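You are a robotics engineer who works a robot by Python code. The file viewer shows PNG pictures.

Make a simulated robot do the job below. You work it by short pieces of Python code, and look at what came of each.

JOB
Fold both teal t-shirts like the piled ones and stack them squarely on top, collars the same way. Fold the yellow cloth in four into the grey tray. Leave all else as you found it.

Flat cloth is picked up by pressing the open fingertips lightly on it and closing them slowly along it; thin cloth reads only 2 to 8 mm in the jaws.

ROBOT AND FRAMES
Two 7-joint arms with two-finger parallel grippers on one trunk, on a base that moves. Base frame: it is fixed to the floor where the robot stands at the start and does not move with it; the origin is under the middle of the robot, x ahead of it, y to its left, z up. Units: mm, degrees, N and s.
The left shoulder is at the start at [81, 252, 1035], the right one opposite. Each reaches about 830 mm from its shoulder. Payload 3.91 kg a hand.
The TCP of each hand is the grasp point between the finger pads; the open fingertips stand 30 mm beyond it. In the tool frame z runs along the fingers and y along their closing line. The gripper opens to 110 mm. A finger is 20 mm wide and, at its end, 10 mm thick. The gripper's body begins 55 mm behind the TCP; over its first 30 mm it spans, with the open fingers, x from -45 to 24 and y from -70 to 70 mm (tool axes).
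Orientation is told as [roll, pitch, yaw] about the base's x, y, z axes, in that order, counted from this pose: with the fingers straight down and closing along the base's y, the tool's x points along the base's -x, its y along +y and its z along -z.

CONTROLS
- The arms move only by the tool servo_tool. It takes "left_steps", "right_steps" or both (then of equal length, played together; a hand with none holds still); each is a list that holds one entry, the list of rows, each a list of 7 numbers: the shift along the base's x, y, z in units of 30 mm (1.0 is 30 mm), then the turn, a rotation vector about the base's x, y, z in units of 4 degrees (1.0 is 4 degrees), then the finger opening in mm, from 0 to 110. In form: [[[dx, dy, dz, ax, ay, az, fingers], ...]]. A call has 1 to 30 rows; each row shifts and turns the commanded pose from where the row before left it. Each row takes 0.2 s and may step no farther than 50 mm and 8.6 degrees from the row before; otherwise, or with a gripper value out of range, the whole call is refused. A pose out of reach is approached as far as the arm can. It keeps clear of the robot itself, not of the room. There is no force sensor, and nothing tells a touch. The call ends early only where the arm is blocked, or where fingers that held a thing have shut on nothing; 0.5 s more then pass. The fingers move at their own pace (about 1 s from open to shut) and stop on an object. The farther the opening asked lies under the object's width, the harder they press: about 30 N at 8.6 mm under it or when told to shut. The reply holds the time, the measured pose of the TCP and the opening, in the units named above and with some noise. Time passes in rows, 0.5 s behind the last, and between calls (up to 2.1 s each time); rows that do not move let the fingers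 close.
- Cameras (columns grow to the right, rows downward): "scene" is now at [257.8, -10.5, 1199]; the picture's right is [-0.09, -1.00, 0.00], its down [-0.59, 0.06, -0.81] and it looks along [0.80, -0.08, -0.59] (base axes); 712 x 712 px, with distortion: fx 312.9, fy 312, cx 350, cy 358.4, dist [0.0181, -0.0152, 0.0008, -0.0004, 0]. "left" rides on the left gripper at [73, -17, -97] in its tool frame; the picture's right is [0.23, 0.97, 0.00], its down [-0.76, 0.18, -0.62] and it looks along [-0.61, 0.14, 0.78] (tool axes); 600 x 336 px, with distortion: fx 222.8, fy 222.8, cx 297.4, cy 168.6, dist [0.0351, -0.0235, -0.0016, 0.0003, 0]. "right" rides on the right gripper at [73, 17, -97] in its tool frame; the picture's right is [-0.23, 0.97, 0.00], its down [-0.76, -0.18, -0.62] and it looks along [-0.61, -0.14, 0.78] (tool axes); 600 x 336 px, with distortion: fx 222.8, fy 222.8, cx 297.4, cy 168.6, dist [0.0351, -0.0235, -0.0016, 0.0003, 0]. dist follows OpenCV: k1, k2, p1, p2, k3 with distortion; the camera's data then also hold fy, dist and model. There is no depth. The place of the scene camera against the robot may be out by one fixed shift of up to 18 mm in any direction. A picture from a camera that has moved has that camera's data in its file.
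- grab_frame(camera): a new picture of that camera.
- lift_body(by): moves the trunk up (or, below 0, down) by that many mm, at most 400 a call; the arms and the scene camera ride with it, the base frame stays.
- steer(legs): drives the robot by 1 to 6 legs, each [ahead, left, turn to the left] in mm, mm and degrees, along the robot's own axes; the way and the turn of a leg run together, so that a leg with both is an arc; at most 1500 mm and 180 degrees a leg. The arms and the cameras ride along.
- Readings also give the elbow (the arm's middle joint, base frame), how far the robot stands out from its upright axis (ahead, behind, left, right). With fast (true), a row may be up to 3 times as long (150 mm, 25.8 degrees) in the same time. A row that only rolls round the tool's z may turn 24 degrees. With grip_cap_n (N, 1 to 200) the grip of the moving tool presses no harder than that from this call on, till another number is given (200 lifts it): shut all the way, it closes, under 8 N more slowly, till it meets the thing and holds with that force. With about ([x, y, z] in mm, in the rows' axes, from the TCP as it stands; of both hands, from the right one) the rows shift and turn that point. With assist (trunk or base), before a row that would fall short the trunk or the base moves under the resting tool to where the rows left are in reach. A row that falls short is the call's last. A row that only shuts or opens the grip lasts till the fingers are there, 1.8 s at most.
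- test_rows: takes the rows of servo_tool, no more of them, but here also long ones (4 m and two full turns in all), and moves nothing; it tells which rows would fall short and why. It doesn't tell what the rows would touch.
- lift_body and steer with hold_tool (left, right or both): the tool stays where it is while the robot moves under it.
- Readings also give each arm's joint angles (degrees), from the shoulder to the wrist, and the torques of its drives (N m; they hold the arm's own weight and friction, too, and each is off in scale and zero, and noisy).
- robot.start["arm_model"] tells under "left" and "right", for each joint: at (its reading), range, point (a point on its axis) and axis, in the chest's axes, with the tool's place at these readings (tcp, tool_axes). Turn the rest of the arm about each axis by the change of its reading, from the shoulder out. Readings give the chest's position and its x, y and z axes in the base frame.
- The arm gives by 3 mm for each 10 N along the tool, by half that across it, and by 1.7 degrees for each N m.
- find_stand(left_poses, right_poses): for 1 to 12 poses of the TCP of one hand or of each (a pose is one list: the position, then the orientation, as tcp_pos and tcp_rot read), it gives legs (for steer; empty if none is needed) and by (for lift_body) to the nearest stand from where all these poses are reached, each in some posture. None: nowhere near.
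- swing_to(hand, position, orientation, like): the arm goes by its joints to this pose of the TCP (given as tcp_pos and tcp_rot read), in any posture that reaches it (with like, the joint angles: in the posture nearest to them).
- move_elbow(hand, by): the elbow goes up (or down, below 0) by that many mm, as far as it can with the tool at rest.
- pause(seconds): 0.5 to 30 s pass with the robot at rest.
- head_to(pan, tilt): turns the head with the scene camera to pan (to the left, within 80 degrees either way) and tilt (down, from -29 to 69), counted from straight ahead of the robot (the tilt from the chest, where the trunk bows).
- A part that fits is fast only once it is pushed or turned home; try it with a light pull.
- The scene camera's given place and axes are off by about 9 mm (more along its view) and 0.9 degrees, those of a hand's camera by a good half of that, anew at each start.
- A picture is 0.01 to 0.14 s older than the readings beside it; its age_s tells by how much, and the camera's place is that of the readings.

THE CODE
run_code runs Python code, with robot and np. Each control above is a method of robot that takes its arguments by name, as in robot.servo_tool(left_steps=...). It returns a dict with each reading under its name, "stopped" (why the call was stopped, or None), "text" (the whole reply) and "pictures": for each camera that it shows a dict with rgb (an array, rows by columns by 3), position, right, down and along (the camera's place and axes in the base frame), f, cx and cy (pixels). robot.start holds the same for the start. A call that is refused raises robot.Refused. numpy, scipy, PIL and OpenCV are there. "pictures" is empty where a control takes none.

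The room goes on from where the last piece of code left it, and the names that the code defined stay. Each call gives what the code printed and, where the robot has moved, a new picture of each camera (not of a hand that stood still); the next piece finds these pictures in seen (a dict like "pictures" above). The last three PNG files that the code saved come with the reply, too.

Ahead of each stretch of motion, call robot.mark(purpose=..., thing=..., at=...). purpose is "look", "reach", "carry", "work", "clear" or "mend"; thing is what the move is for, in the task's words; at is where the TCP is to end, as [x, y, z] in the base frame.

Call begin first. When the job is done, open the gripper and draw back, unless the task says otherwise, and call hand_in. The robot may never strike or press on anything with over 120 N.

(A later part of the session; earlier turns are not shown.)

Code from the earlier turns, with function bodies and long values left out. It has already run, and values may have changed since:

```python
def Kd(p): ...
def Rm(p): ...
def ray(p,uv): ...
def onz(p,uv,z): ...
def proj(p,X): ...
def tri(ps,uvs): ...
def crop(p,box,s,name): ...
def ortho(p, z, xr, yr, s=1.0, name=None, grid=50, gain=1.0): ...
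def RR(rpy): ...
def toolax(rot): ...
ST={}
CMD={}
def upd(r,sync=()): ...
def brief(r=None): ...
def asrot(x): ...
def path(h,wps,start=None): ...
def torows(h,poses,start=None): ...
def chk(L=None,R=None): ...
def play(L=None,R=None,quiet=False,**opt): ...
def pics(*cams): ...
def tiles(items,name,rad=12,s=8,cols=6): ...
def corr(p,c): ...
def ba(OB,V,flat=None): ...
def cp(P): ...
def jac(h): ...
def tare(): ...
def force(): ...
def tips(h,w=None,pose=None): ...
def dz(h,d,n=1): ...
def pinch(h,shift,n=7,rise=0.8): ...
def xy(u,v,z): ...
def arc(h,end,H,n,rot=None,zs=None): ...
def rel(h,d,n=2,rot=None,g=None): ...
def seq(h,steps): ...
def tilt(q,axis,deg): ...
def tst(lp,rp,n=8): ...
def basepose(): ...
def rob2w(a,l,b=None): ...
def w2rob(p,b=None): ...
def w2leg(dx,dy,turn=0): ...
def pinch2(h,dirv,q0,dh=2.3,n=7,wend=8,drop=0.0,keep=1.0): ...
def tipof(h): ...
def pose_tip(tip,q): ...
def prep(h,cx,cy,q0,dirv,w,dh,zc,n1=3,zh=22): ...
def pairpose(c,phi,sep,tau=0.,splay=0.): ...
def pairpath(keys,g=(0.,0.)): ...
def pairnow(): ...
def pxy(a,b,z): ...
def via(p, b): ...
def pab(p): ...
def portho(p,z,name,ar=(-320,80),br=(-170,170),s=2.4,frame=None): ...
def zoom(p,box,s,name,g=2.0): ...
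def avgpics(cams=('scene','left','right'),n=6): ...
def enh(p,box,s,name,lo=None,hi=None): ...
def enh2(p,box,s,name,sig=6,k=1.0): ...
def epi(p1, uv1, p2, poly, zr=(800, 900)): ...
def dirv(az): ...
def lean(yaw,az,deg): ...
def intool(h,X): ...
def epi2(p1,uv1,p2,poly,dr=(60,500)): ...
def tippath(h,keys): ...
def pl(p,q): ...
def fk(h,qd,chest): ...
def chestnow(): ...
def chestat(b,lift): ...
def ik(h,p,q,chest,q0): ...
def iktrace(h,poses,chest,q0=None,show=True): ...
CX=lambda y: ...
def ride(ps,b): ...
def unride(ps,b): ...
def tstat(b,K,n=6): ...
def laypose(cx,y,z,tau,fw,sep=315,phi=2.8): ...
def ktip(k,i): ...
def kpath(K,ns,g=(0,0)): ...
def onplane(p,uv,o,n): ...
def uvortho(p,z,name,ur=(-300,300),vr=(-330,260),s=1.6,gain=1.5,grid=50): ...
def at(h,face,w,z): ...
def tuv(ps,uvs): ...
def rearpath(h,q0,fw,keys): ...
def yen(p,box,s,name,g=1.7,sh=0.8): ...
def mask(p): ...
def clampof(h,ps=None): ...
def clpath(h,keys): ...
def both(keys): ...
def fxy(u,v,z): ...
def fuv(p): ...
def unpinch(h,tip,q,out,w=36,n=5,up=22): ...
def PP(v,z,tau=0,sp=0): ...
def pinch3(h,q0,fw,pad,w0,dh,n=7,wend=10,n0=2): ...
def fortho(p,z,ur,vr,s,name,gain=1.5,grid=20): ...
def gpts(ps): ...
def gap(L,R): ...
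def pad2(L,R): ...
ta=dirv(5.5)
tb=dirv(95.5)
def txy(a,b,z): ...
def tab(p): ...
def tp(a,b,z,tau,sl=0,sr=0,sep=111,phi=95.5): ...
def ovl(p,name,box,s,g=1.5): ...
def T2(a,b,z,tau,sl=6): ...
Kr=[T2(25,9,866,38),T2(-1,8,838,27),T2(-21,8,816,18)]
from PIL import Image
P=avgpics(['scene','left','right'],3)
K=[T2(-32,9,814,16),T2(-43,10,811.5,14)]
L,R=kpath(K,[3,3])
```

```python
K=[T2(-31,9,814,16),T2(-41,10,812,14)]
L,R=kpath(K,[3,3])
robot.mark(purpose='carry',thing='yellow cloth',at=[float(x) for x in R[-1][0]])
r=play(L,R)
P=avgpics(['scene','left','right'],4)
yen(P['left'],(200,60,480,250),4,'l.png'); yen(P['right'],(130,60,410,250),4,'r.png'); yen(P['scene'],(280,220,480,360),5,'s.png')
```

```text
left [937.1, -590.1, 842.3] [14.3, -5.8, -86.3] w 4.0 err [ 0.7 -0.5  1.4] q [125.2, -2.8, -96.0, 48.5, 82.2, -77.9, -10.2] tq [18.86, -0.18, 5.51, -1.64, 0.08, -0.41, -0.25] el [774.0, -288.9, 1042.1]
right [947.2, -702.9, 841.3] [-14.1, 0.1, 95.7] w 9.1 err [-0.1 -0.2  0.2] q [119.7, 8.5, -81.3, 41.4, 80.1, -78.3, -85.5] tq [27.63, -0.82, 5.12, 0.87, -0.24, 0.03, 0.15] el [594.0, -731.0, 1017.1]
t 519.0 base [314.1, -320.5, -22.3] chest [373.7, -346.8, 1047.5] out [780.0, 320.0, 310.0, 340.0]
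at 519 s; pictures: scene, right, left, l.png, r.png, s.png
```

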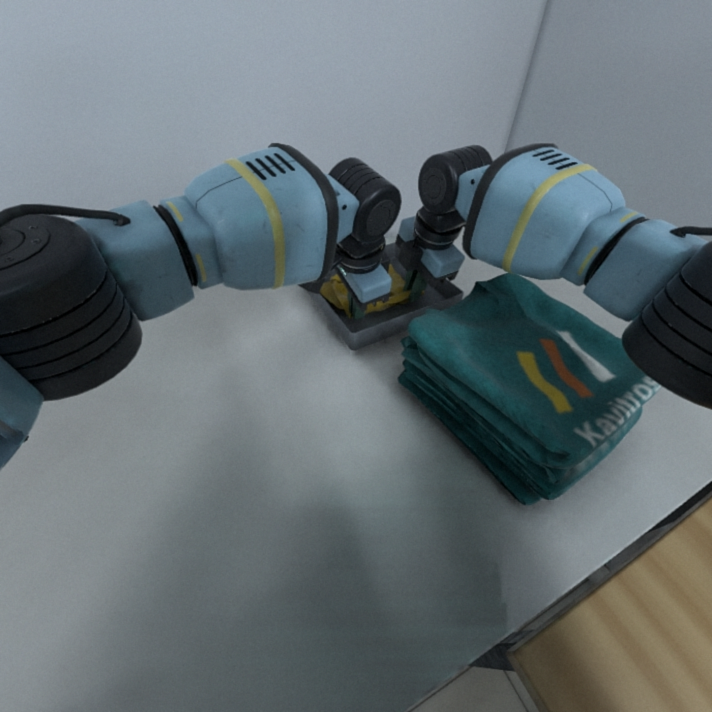

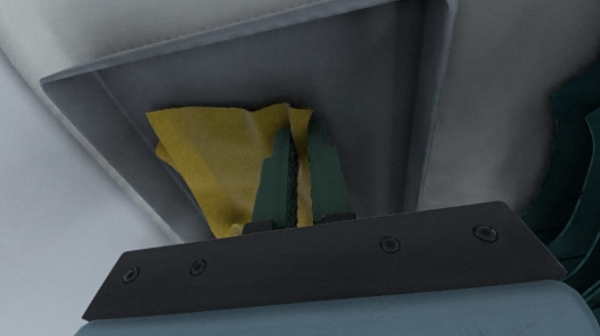

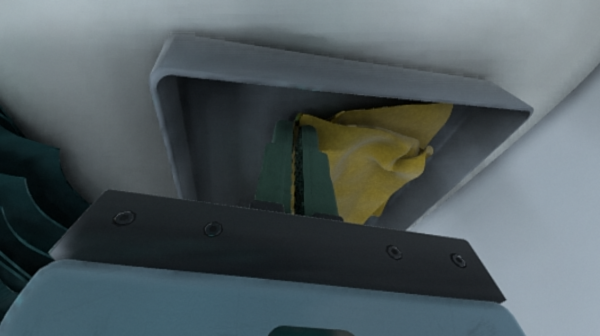

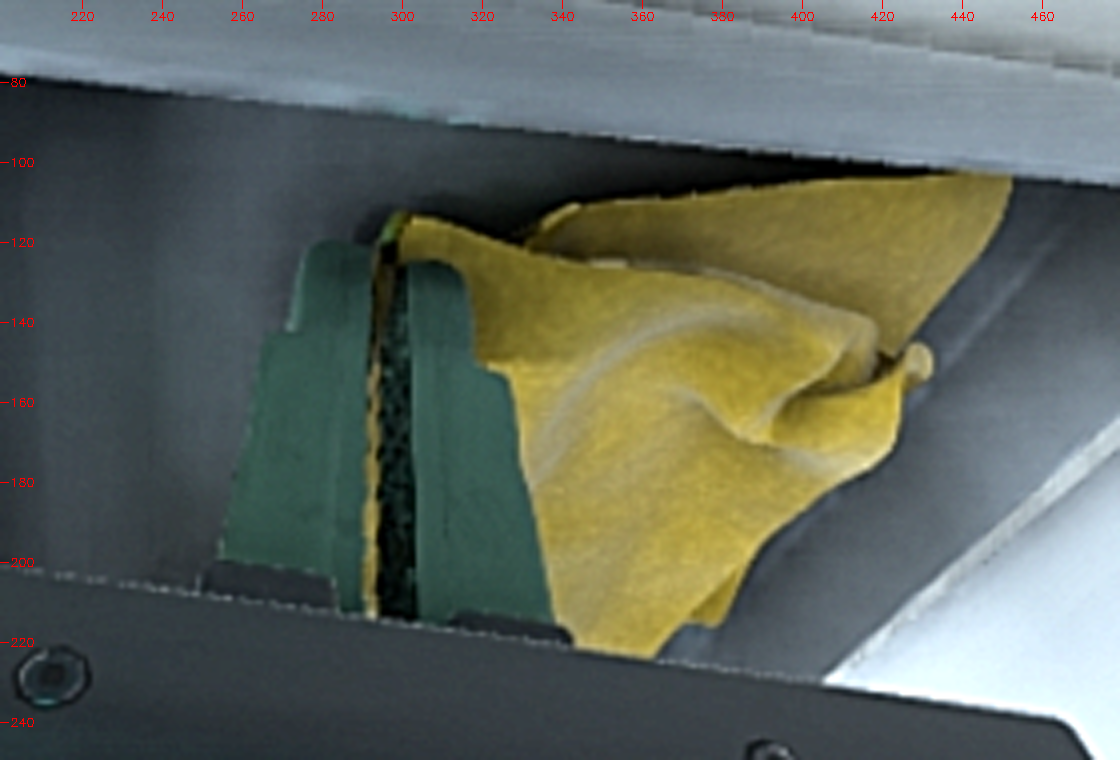

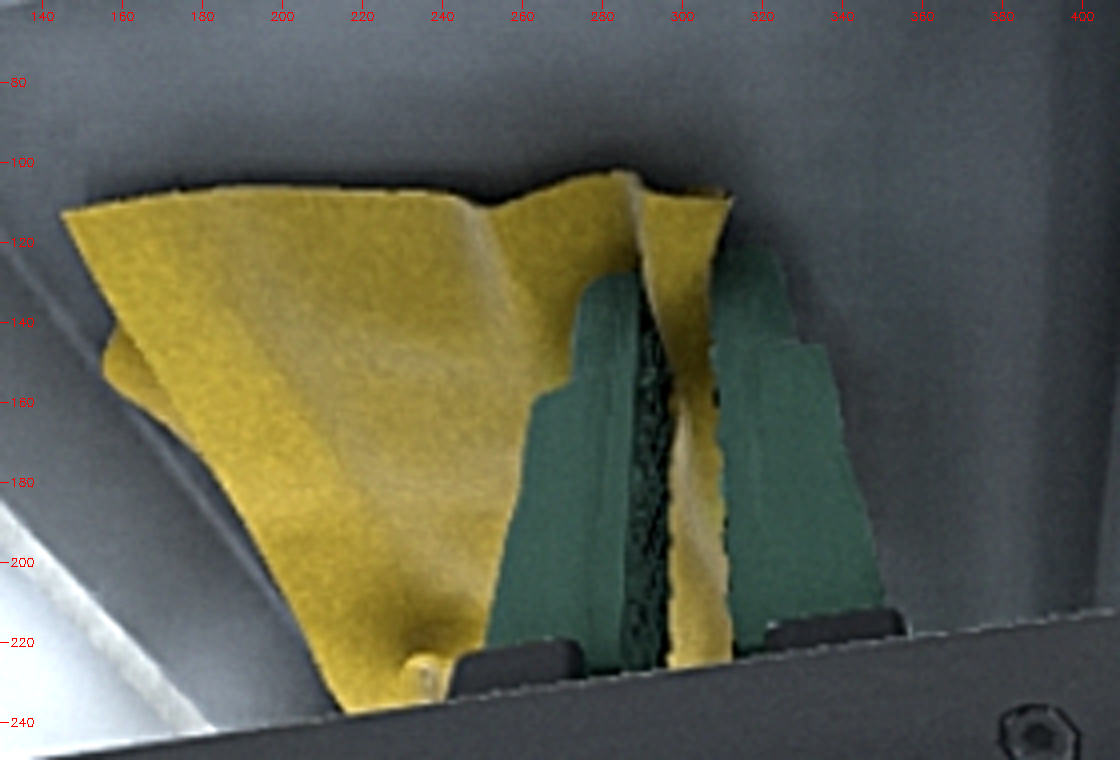

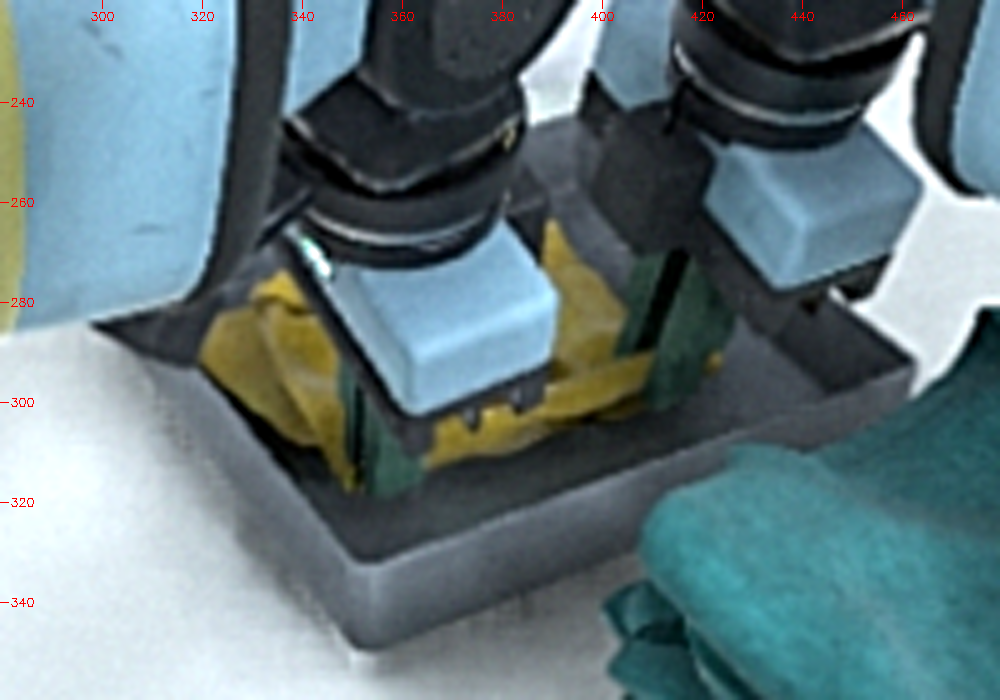

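```python
def T3(a,b,z,tau,sl=6): return T2(a,b,z,tau,sl)
K=[T2(-44,10,814,13),T2(-49,10,815,12)]
L,R=kpath(K,[2,3],g=(34,36))
# opening ramps
for A,w0,w1 in ((L,4,34),(R,9,36)):
    for i in range(len(A)):
        A[i]=(A[i][0],A[i][1],float(w0+(w1-w0)*min(1,(i+1)/3)))
sv=dict(CMD); CMD['left']=L[-1]; CMD['right']=R[-1]
L2,R2=kpath([T2(-47,10,840,13),T2(-35,10,890,18)],[3,3],g=(40,40))
CMD.update(sv)
L+=L2; R+=R2
chk(L,R); print(gap(L,R))
for A,h in ((L,'left'),(R,'right')):
    for x in A:
        g=gpts(x); gt=np.array([tab(y) for y in g]); m=gt[:,2]<945
        print(h,round(x[2]),gt[m,0].min(),gt[:,2].min())
```

```text
left 11 max step 20.1 max turn 1.68
right 11 max step 20.1 max turn 1.68
every row is in reach
[30, 30, 30, 30, 30, 30, 30, 30, 30, 30, 30]
left 14 -144.1 807.7
left 24 -144.6 807.6
left 34 -145.5 807.1
left 34 -146.4 807.6
left 34 -147.4 807.9
left 36 -147.2 813.4
left 38 -142.4 821.7
left 40 -142.0 831.8
left 40 -140.7 844.2
left 40 -134.8 860.2
left 40 -84.4 879.1
right 18 -143.2 808.3
right 27 -143.7 808.3
right 36 -144.6 807.9
right 36 -145.6 808.4
right 36 -146.6 808.8
right 37 -147.0 814.3
right 39 -141.5 822.6
right 40 -141.1 832.8
right 40 -137.7 845.2
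right 40 -131.5 861.2
right 40 -84.2 880.1
at 519 s; pictures: scene
```

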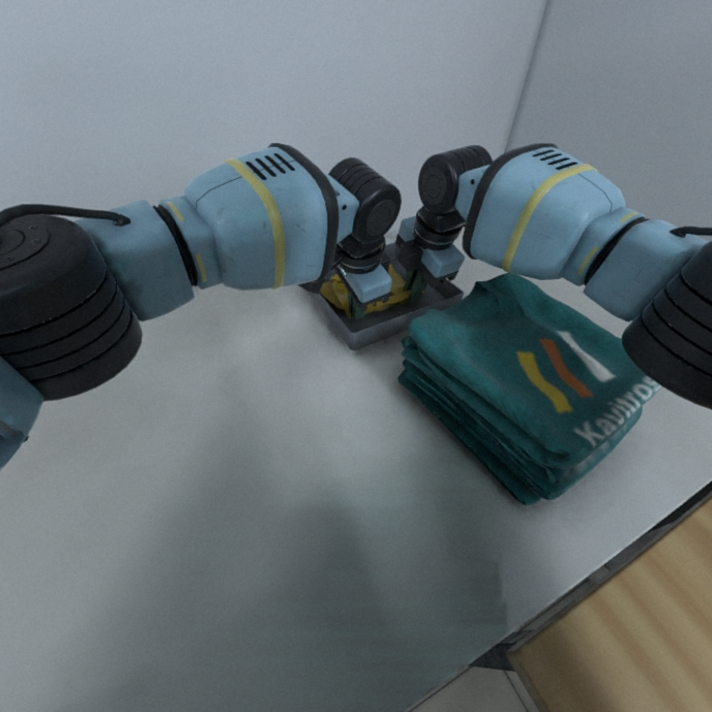

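```python
robot.mark(purpose='clear',thing='yellow cloth',at=[float(x) for x in R[-1][0]])
r=play(L[:5],R[:5])
P=avgpics(['scene','left','right'],4)
yen(P['left'],(200,60,480,250),4,'l.png'); yen(P['right'],(130,60,410,250),4,'r.png'); yen(P['scene'],(280,220,480,360),5,'s.png')
```

```text
left [929.8, -589.6, 843.5] [12.0, -6.0, -86.0] w 33.7 err [ 0.3  0.6 -0.7] q [125.1, -2.4, -94.9, 49.3, 83.6, -79.0, -10.2] tq [21.3, -0.04, 6.29, -1.56, -0.11, 0.06, -0.21] el [775.0, -286.9, 1040.9]
right [940.4, -703.1, 844.0] [-11.9, 0.1, 95.7] w 36.1 err [ 0.   0.2 -0.3] q [121.3, 8.6, -84.5, 41.4, 83.4, -79.7, -85.4] tq [28.75, -1.81, 5.18, 0.99, 0.07, 0.12, 0.18] el [594.0, -732.1, 1024.0]
t 520.4 base [314.1, -320.5, -22.3] chest [374.2, -346.7, 1047.0] out [780.0, 320.0, 310.0, 340.0]
at 520 s; pictures: scene, right, left, l.png, r.png, s.png
```

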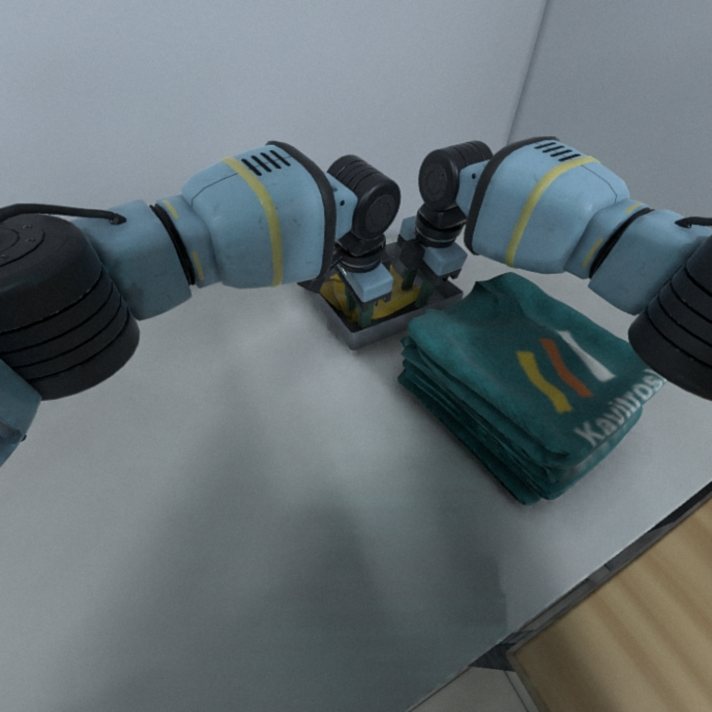

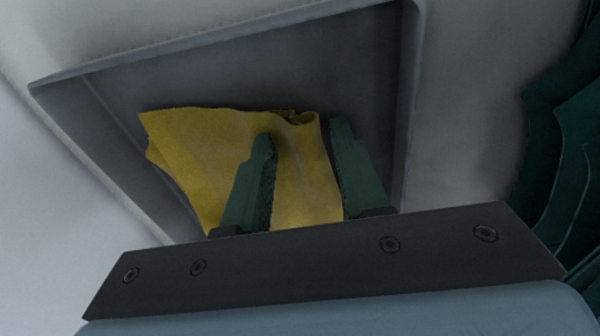

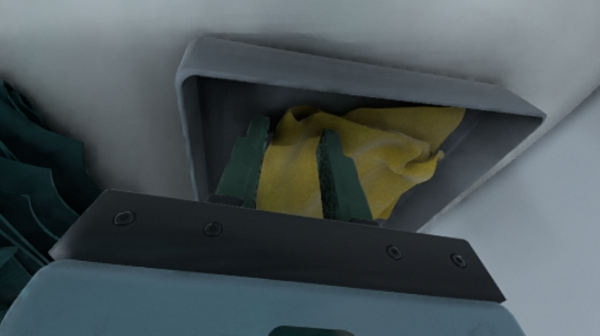

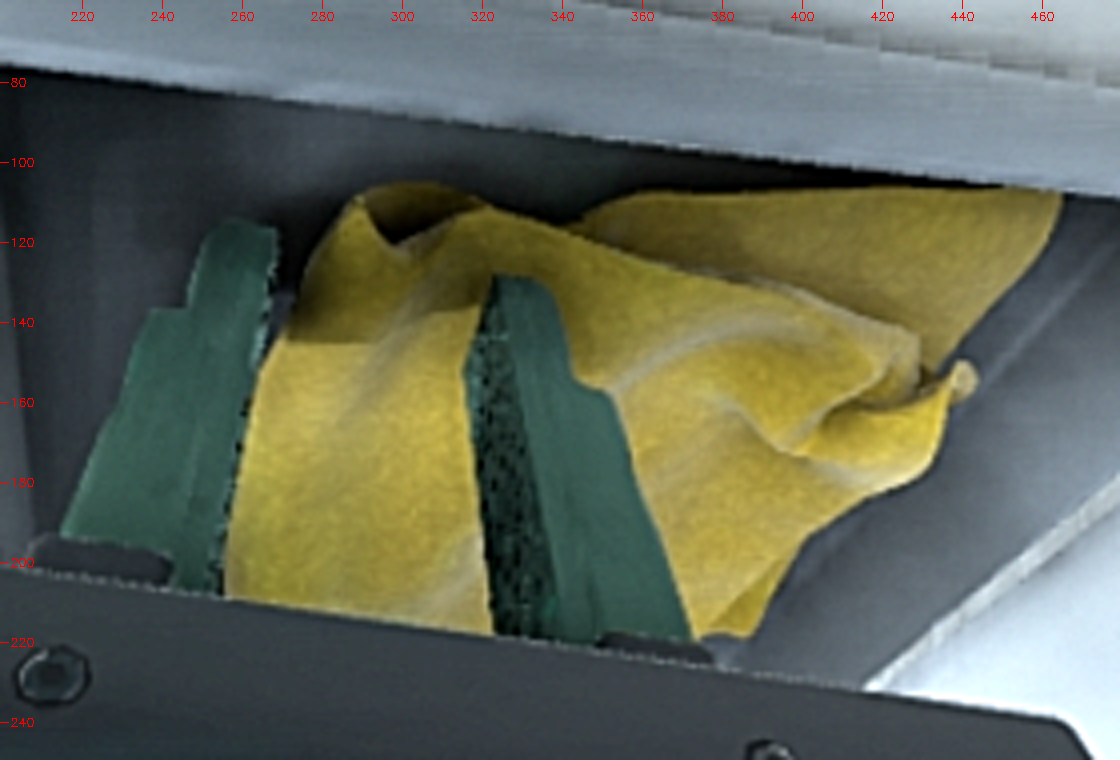

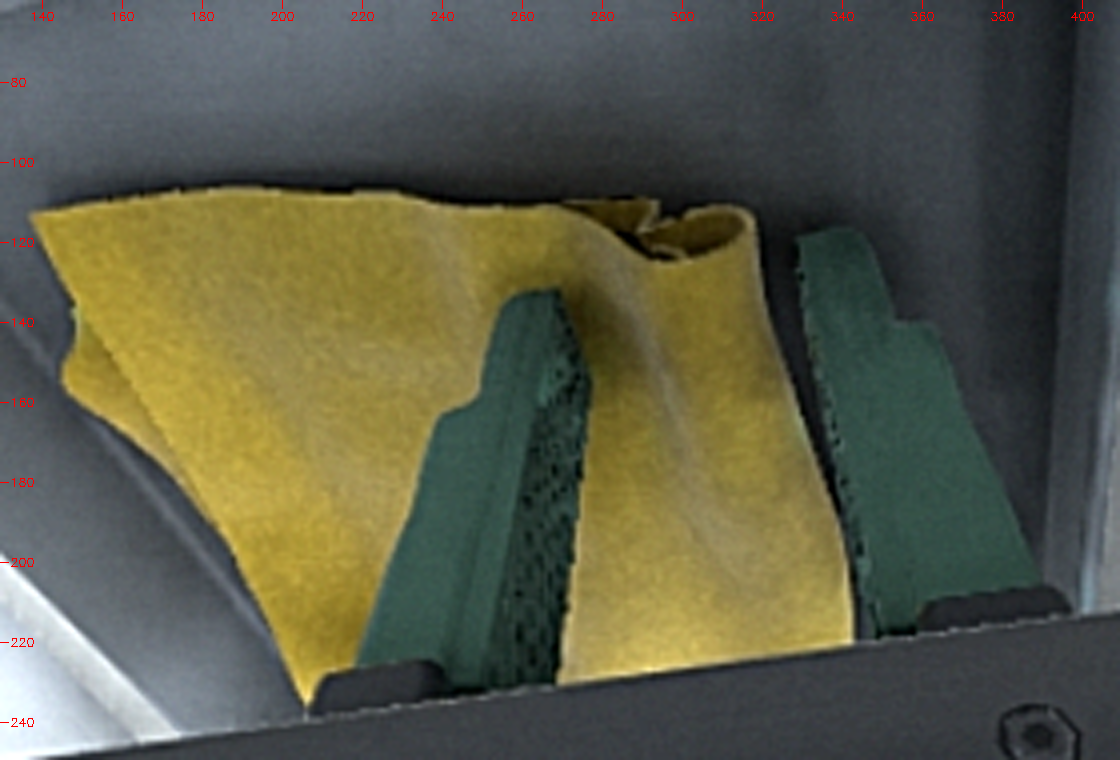

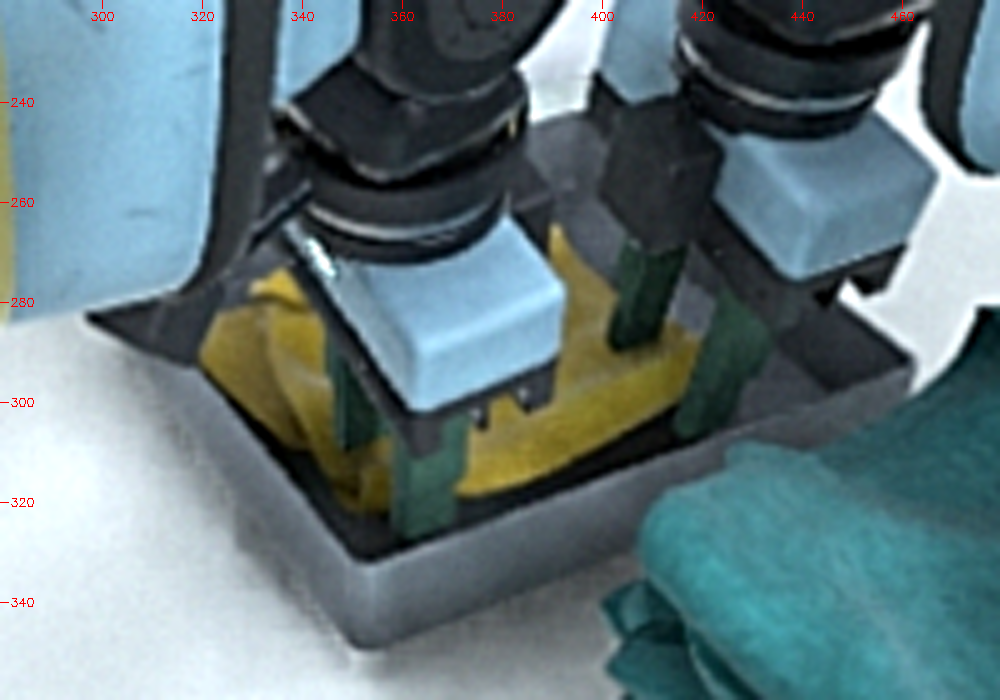

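```python
r=play(L[5:],R[5:])
P=avgpics(['scene','left','right'],6)
yen(P['left'],(220,20,500,230),4,'l.png'); yen(P['right'],(130,20,410,230),4,'r.png'); yen(P['scene'],(280,220,480,360),5,'s.png')
P_up=P
```

```text
left [940.9, -588.8, 918.1] [17.9, -5.5, -86.6] w 40.7 err [ 0.5  0.4 -0.3] q [132.6, -2.7, -95.1, 49.6, 83.7, -82.7, -10.5] tq [21.7, 1.08, 5.8, -1.99, -0.32, 0.16, -0.2] el [771.3, -286.8, 1083.9]
right [951.2, -702.3, 918.1] [-18.1, 0.0, 95.6] w 39.0 err [-0.1 -0.  -0.4] q [126.2, 10.4, -80.6, 44.7, 82.8, -80.7, -83.8] tq [27.97, -1.47, 5.79, 1.06, 0.03, 0.39, 0.16] el [589.1, -741.0, 1055.1]
t 522.0 base [314.1, -320.5, -22.3] chest [374.0, -346.8, 1047.2] out [780.0, 320.0, 310.0, 360.0]
at 522 s; pictures: scene, right, left, l.png, r.png, s.png
```

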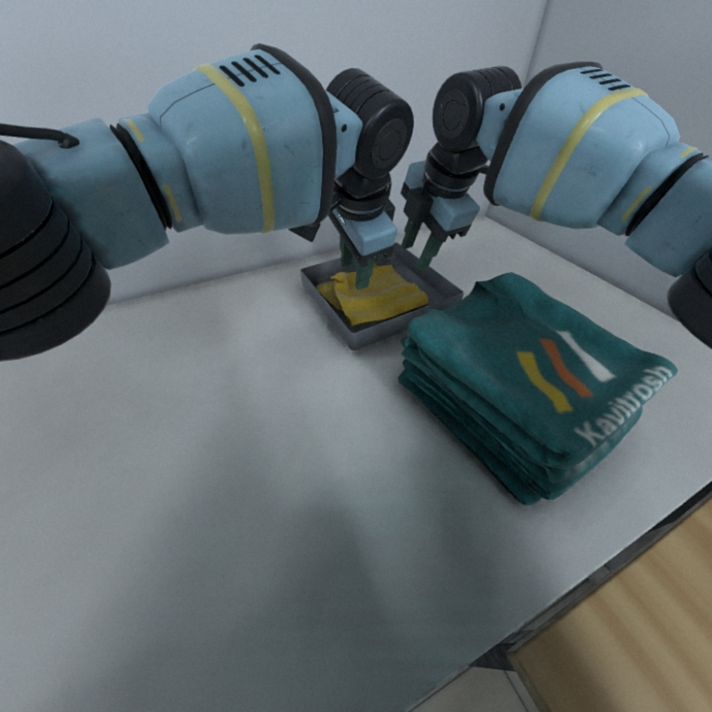

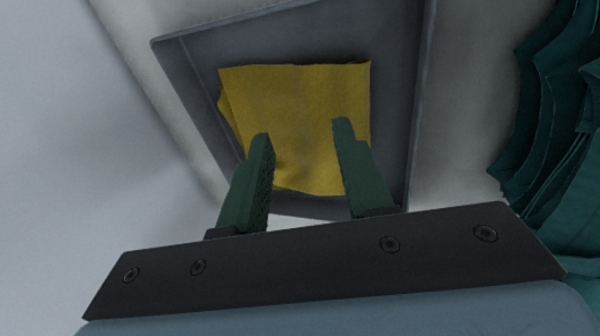

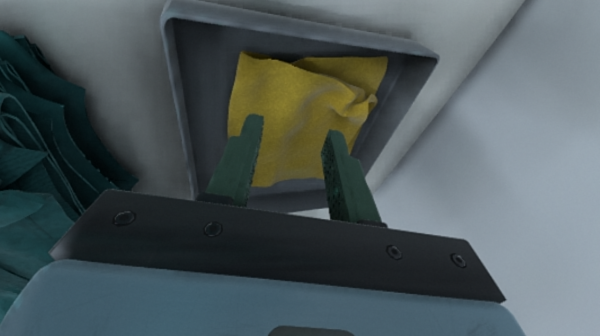

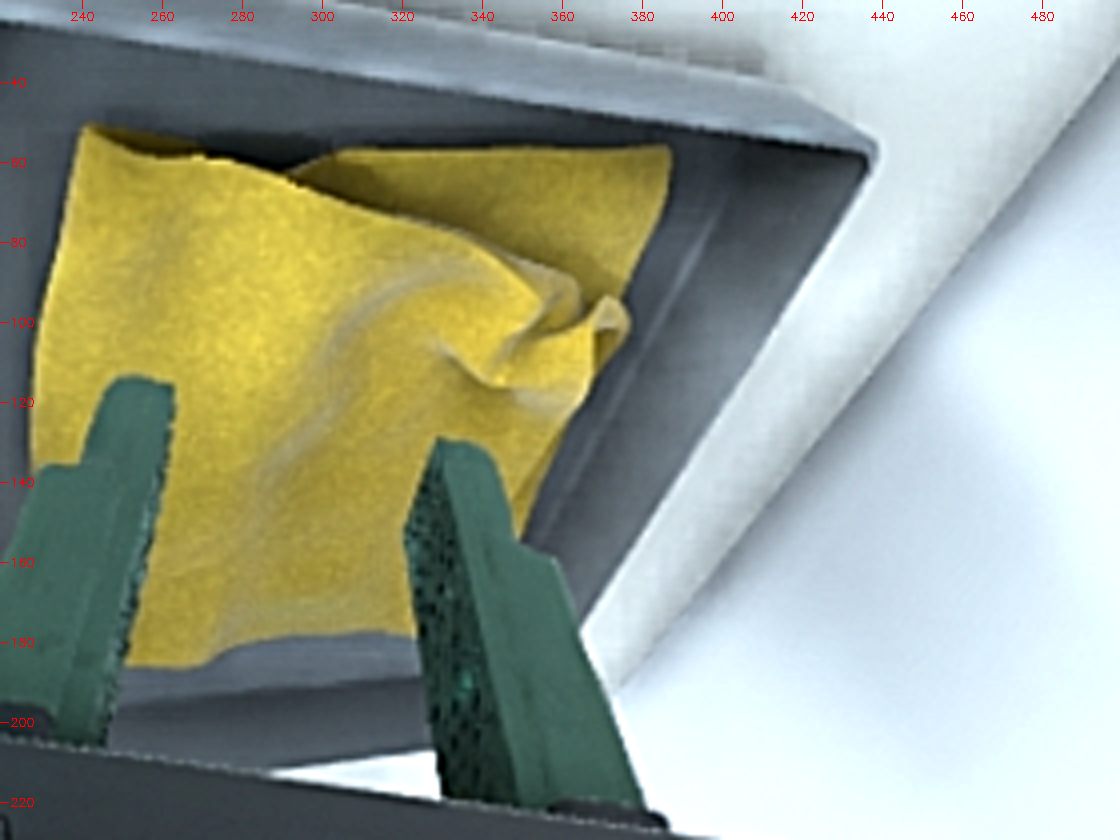

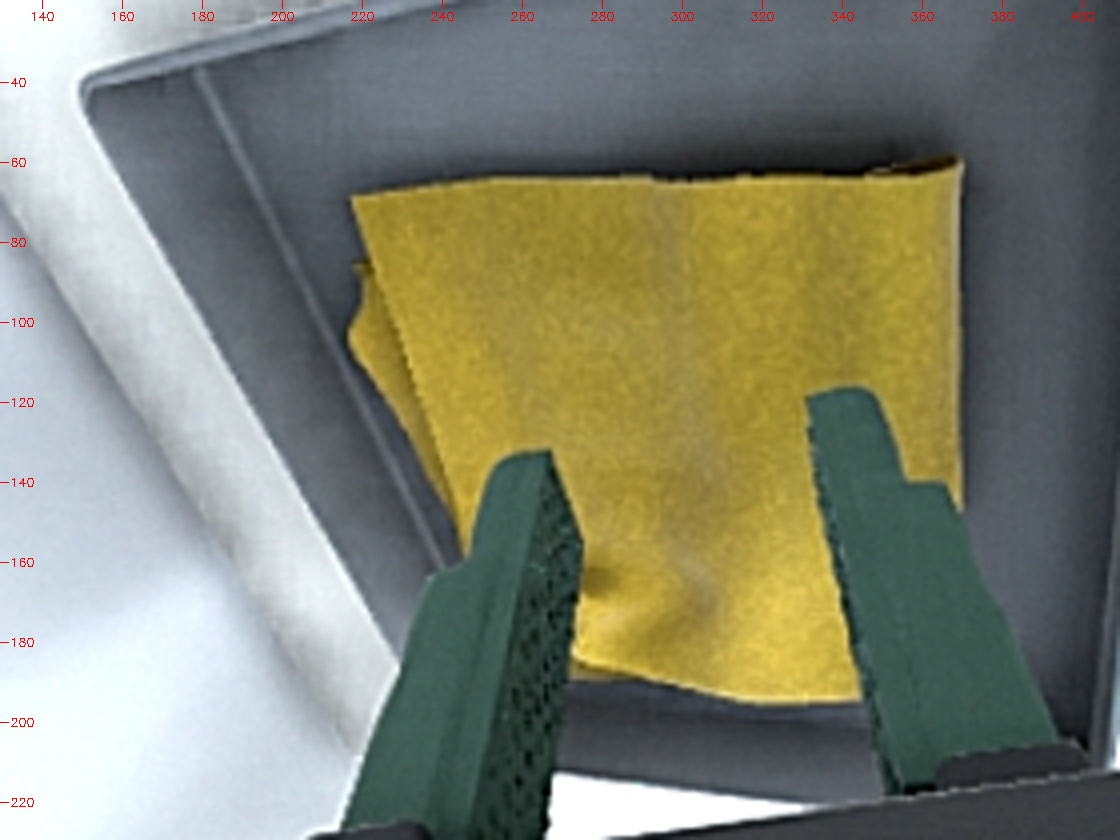

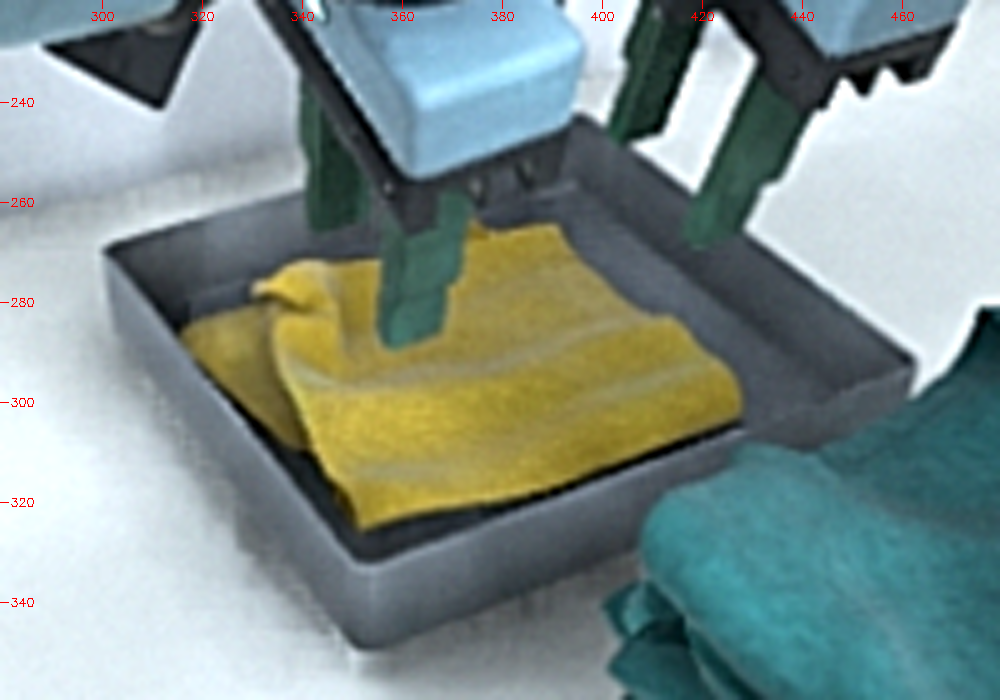

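```python
FO=txy(0,0,0); fu=np.array(ta); fd=np.array(tb)
fortho(P['left'],812,(-120,120),(-120,120),4,'ol.png'); fortho(P['right'],812,(-120,120),(-120,120),4,'or.png'); fortho(P['scene'],812,(-120,120),(-120,120),4,'os.png')
def T(*a):
    r=tri(*a); return r
```

```text
at 522 s; pictures: ol.png, or.png, os.png
```

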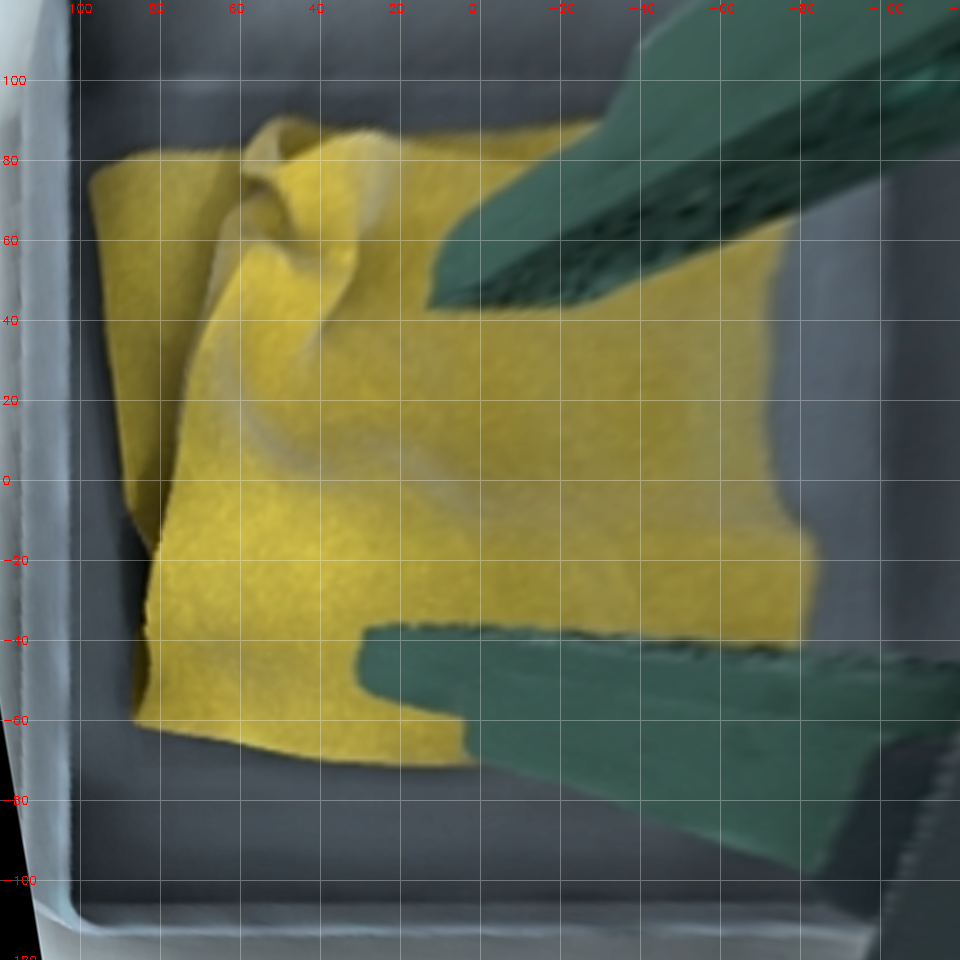

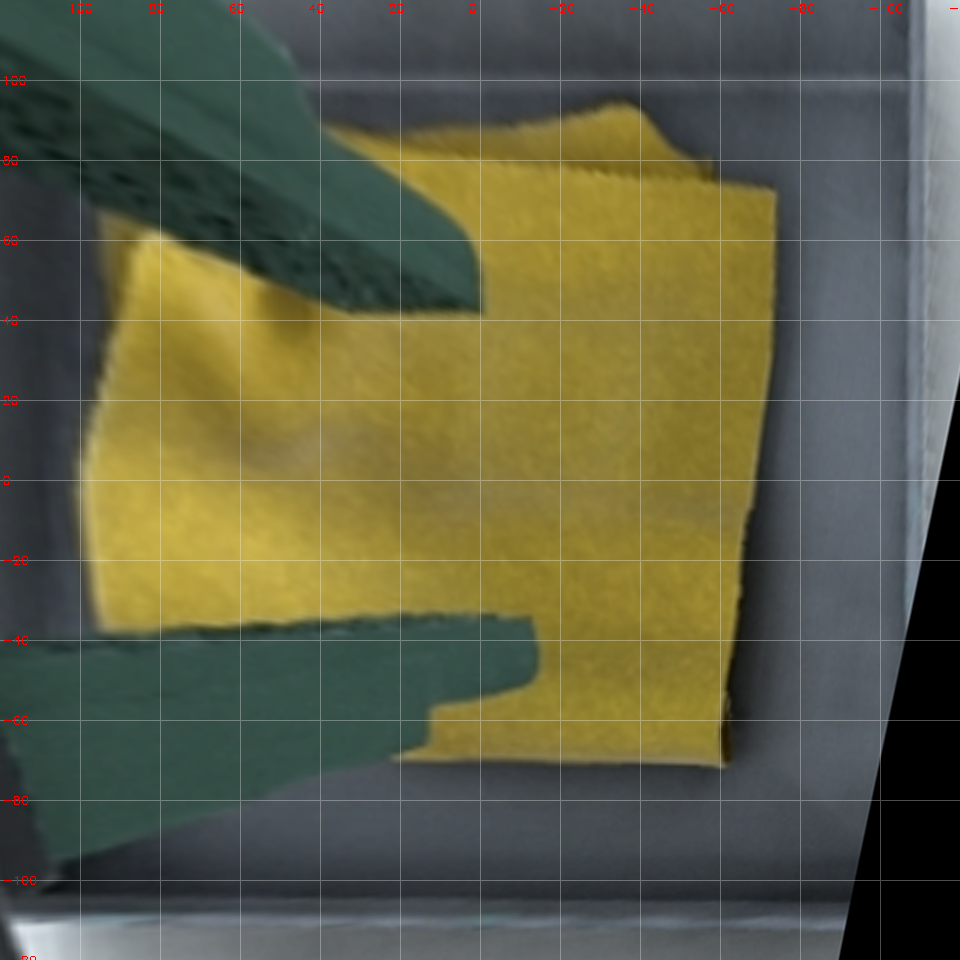

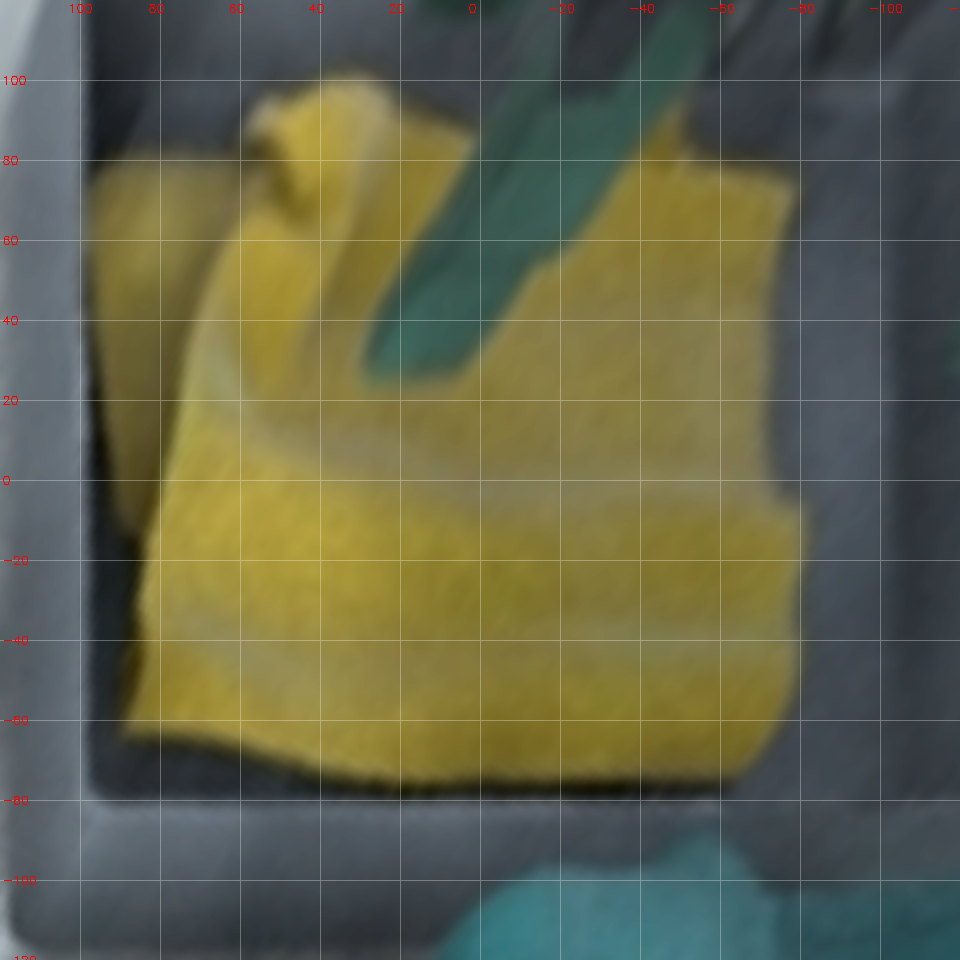

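```python
yen(P['left'],(320,50,400,130),12,'l.png'); yen(P['scene'],(310,260,370,310),16,'s.png')
for nm,ul,us in [('tip',(372,94),(330,277.5)),('ridge far',(364,118),(341,272)),('pleat in',(345,115),(345,284)),('edge',(357,90),(334,284)),('lowcorner',(387,56),(316,286)),('nearleft',(241,52),(351.5,325))]:
    X,e=tri([P['left'],P['scene']],[ul,us]); print(nm,tab(X),np.round(e,1))
```

```text
tip [ 62.2  69.4 831.6] [0.4 0.4]
ridge far [ 62.   45.5 836.7] [0.3 0.3]
pleat in [ 53.1  38.9 815. ] [3.8 3.8]
edge [ 50.1  67.7 823.1] [0.2 0.2]
lowcorner [ 72.2  97.9 815.3] [1.1 1.1]
nearleft [-60.   86.6 810.5] [1. 1.]
at 522 s; pictures: l.png, s.png
```

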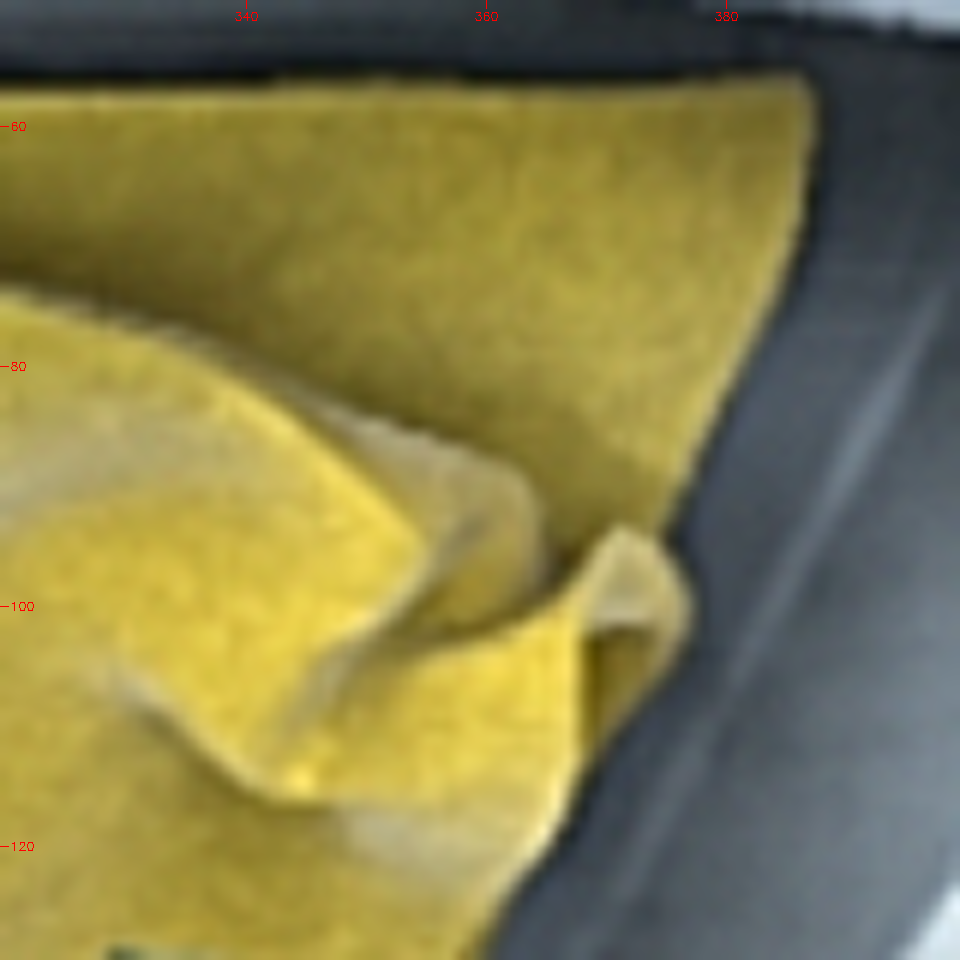

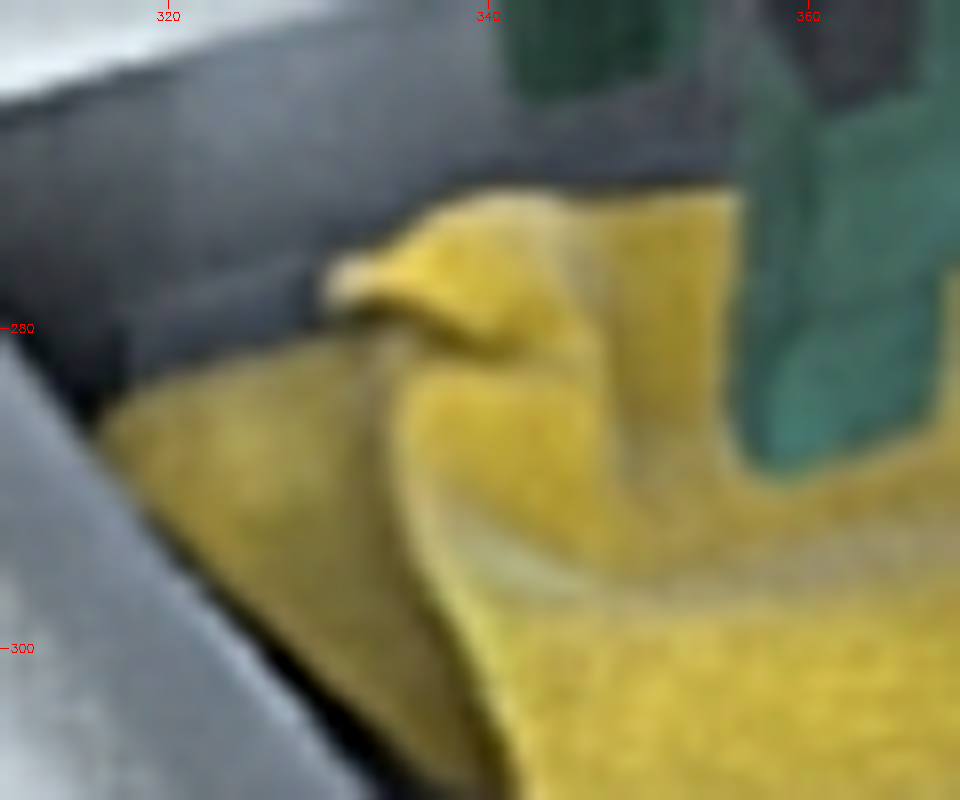

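```python
def QL(cl,az,deg):
    # cl: closing direction in tray frame (deg from +a), az: lean azimuth in tray frame
    return lean(-84.5+cl,5.5+az,deg)
q=QL(0,0,18); print(np.round(toolax(q),2), np.round(toolax(CMD['left'][1]),2))
for cl in (0,25,45):
  for az in (-45,-25):
    for deg in (20,25,30,35):
        q=QL(cl,az,deg)
        Lk=tippath('left',[(3,txy(58,60,850),q,36),(2,txy(58,60,816),q,36),(2,txy(80,88,822),q,36),(1,txy(80,88,812),q,36)])
        t=robot.test_rows(left_steps=[torows('left',Lk)])['text']
        print(cl,az,deg,t[:170].replace('\n',' '))
```

```text
[[-0.1   0.95  0.31]
 [ 1.    0.09  0.03]
 [-0.    0.31 -0.95]] [[-0.06  0.95  0.32]
 [ 0.99  0.09 -0.07]
 [-0.1   0.31 -0.95]]
0 -45 20 left hand would fall short: row 2, 3 (row 2: the arm is stretched; short by 11.0 mm and 1.0 degrees; the last pose is in reach with the trunk moved by -50.0 mm; with assi
0 -45 25 every row is in reach
0 -45 30 every row is in reach
0 -45 35 every row is in reach
0 -25 20 left hand would fall short: row 2, 3 (row 2: the arm is stretched; short by 20.0 mm and 0.0 degrees; the last pose is in reach with the trunk moved by -100.0 mm; with ass
0 -25 25 every row is in reach
0 -25 30 every row is in reach
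0 -25 35 every row is in reach
25 -45 20 left hand would fall short: row 2, 3, 4, 5, 6, 7, 8 (row 2: the arm would meet the robot's body; short by 14.0 mm and 4.0 degrees; the last pose is in reach with the trun
25 -45 25 every row is in reach
25 -45 30 every row is in reach
25 -45 35 every row is in reach
25 -25 20 left hand would fall short: row 2, 3, 4, 5, 6, 7, 8 (row 2: the arm is stretched; short by 19.0 mm and 5.0 degrees; the last pose is in reach with the trunk moved by -100
25 -25 25 every row is in reach
25 -25 30 every row is in reach
25 -25 35 every row is in reach
45 -45 20 left hand would fall short: row 2, 3, 4, 5, 6, 7, 8 (row 2: the arm is stretched; short by 16.0 mm and 7.0 degrees; the last pose is in reach with the trunk moved by -50.
45 -45 25 every row is in reach
45 -45 30 every row is in reach
45 -45 35 every row is in reach
45 -25 20 left hand would fall short: row 2, 3, 4, 5, 6, 7, 8 (row 2: the arm is stretched; short by 19.0 mm and 8.0 degrees; the last pose is in reach with the trunk moved by -100
45 -25 25 every row is in reach
45 -25 30 every row is in reach
45 -25 35 every row is in reach
at 522 s; pictures: scene
```

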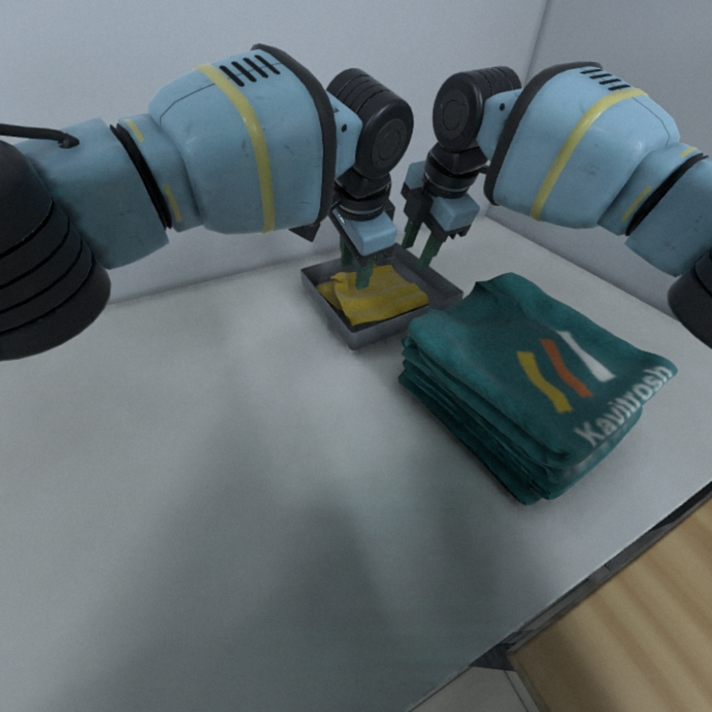

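```python
qc=QL(30,-45,26)
def rimclear(A):
    out=[]
    for x in A:
        gt=np.array([tab(y) for y in gpts(x)])
        # distance to tray walls (ring between inner and +6, z<840)
        a,b,z=gt.T
        din=np.minimum(np.minimum(105-a,a+105),np.minimum(111-b,b+108))  # >0 inside
        dh=np.where(din>0,din,np.maximum(-din-6,0)); dv=np.maximum(z-840,0)
        out.append((round(float(np.hypot(dh,dv).min())),round(float(z.min()))))
    return out
L=tippath('left',[(3,txy(22,64,882),QL(15,-38,23),38),(3,txy(56,66,858),qc,36)])
chk(L); print(gap(L,[CMD['right']]),rimclear(L))
robot.mark(purpose='reach',thing='yellow cloth',at=[float(x) for x in L[-1][0]])
r=play(L)
P=avgpics(['scene','left','right'],6)
yen(P['left'],(220,40,420,190),5,'l.png'); yen(P['right'],(220,120,360,230),7,'r.png'); yen(P['scene'],(290,230,400,330),9,'s.png')
P_h=P
```

```text
left 6 max step 21.9 max turn 6.32
every row is in reach
[26, 26, 26, 26, 29, 32] [(55, 878), (56, 875), (54, 872), (47, 867), (38, 859), (28, 850)]
left [1031.4, -573.4, 884.6] [7.1, -24.9, -56.0] w 37.7 err [ 1.1  0.2 -0.4] q [125.3, 0.1, -88.9, 36.3, 81.2, -67.5, 5.8] tq [23.09, 0.16, 4.93, -0.34, -0.14, 0.22, -0.22] el [781.9, -274.1, 1046.0]
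right [951.2, -702.2, 918.1] [-18.1, -0.1, 95.6] w 39.0 err [-0.1  0.1 -0.4] q [126.2, 10.4, -80.6, 44.8, 82.8, -80.7, -83.8] tq [28.6, -1.6, 5.68, 1.19, 0.03, 0.3, 0.19] el [589.1, -741.0, 1055.1]
t 523.5 base [314.1, -320.5, -22.3] chest [374.2, -346.9, 1047.2] out [790.0, 320.0, 310.0, 360.0]
at 524 s; pictures: scene, left, l.png, r.png, s.png
```

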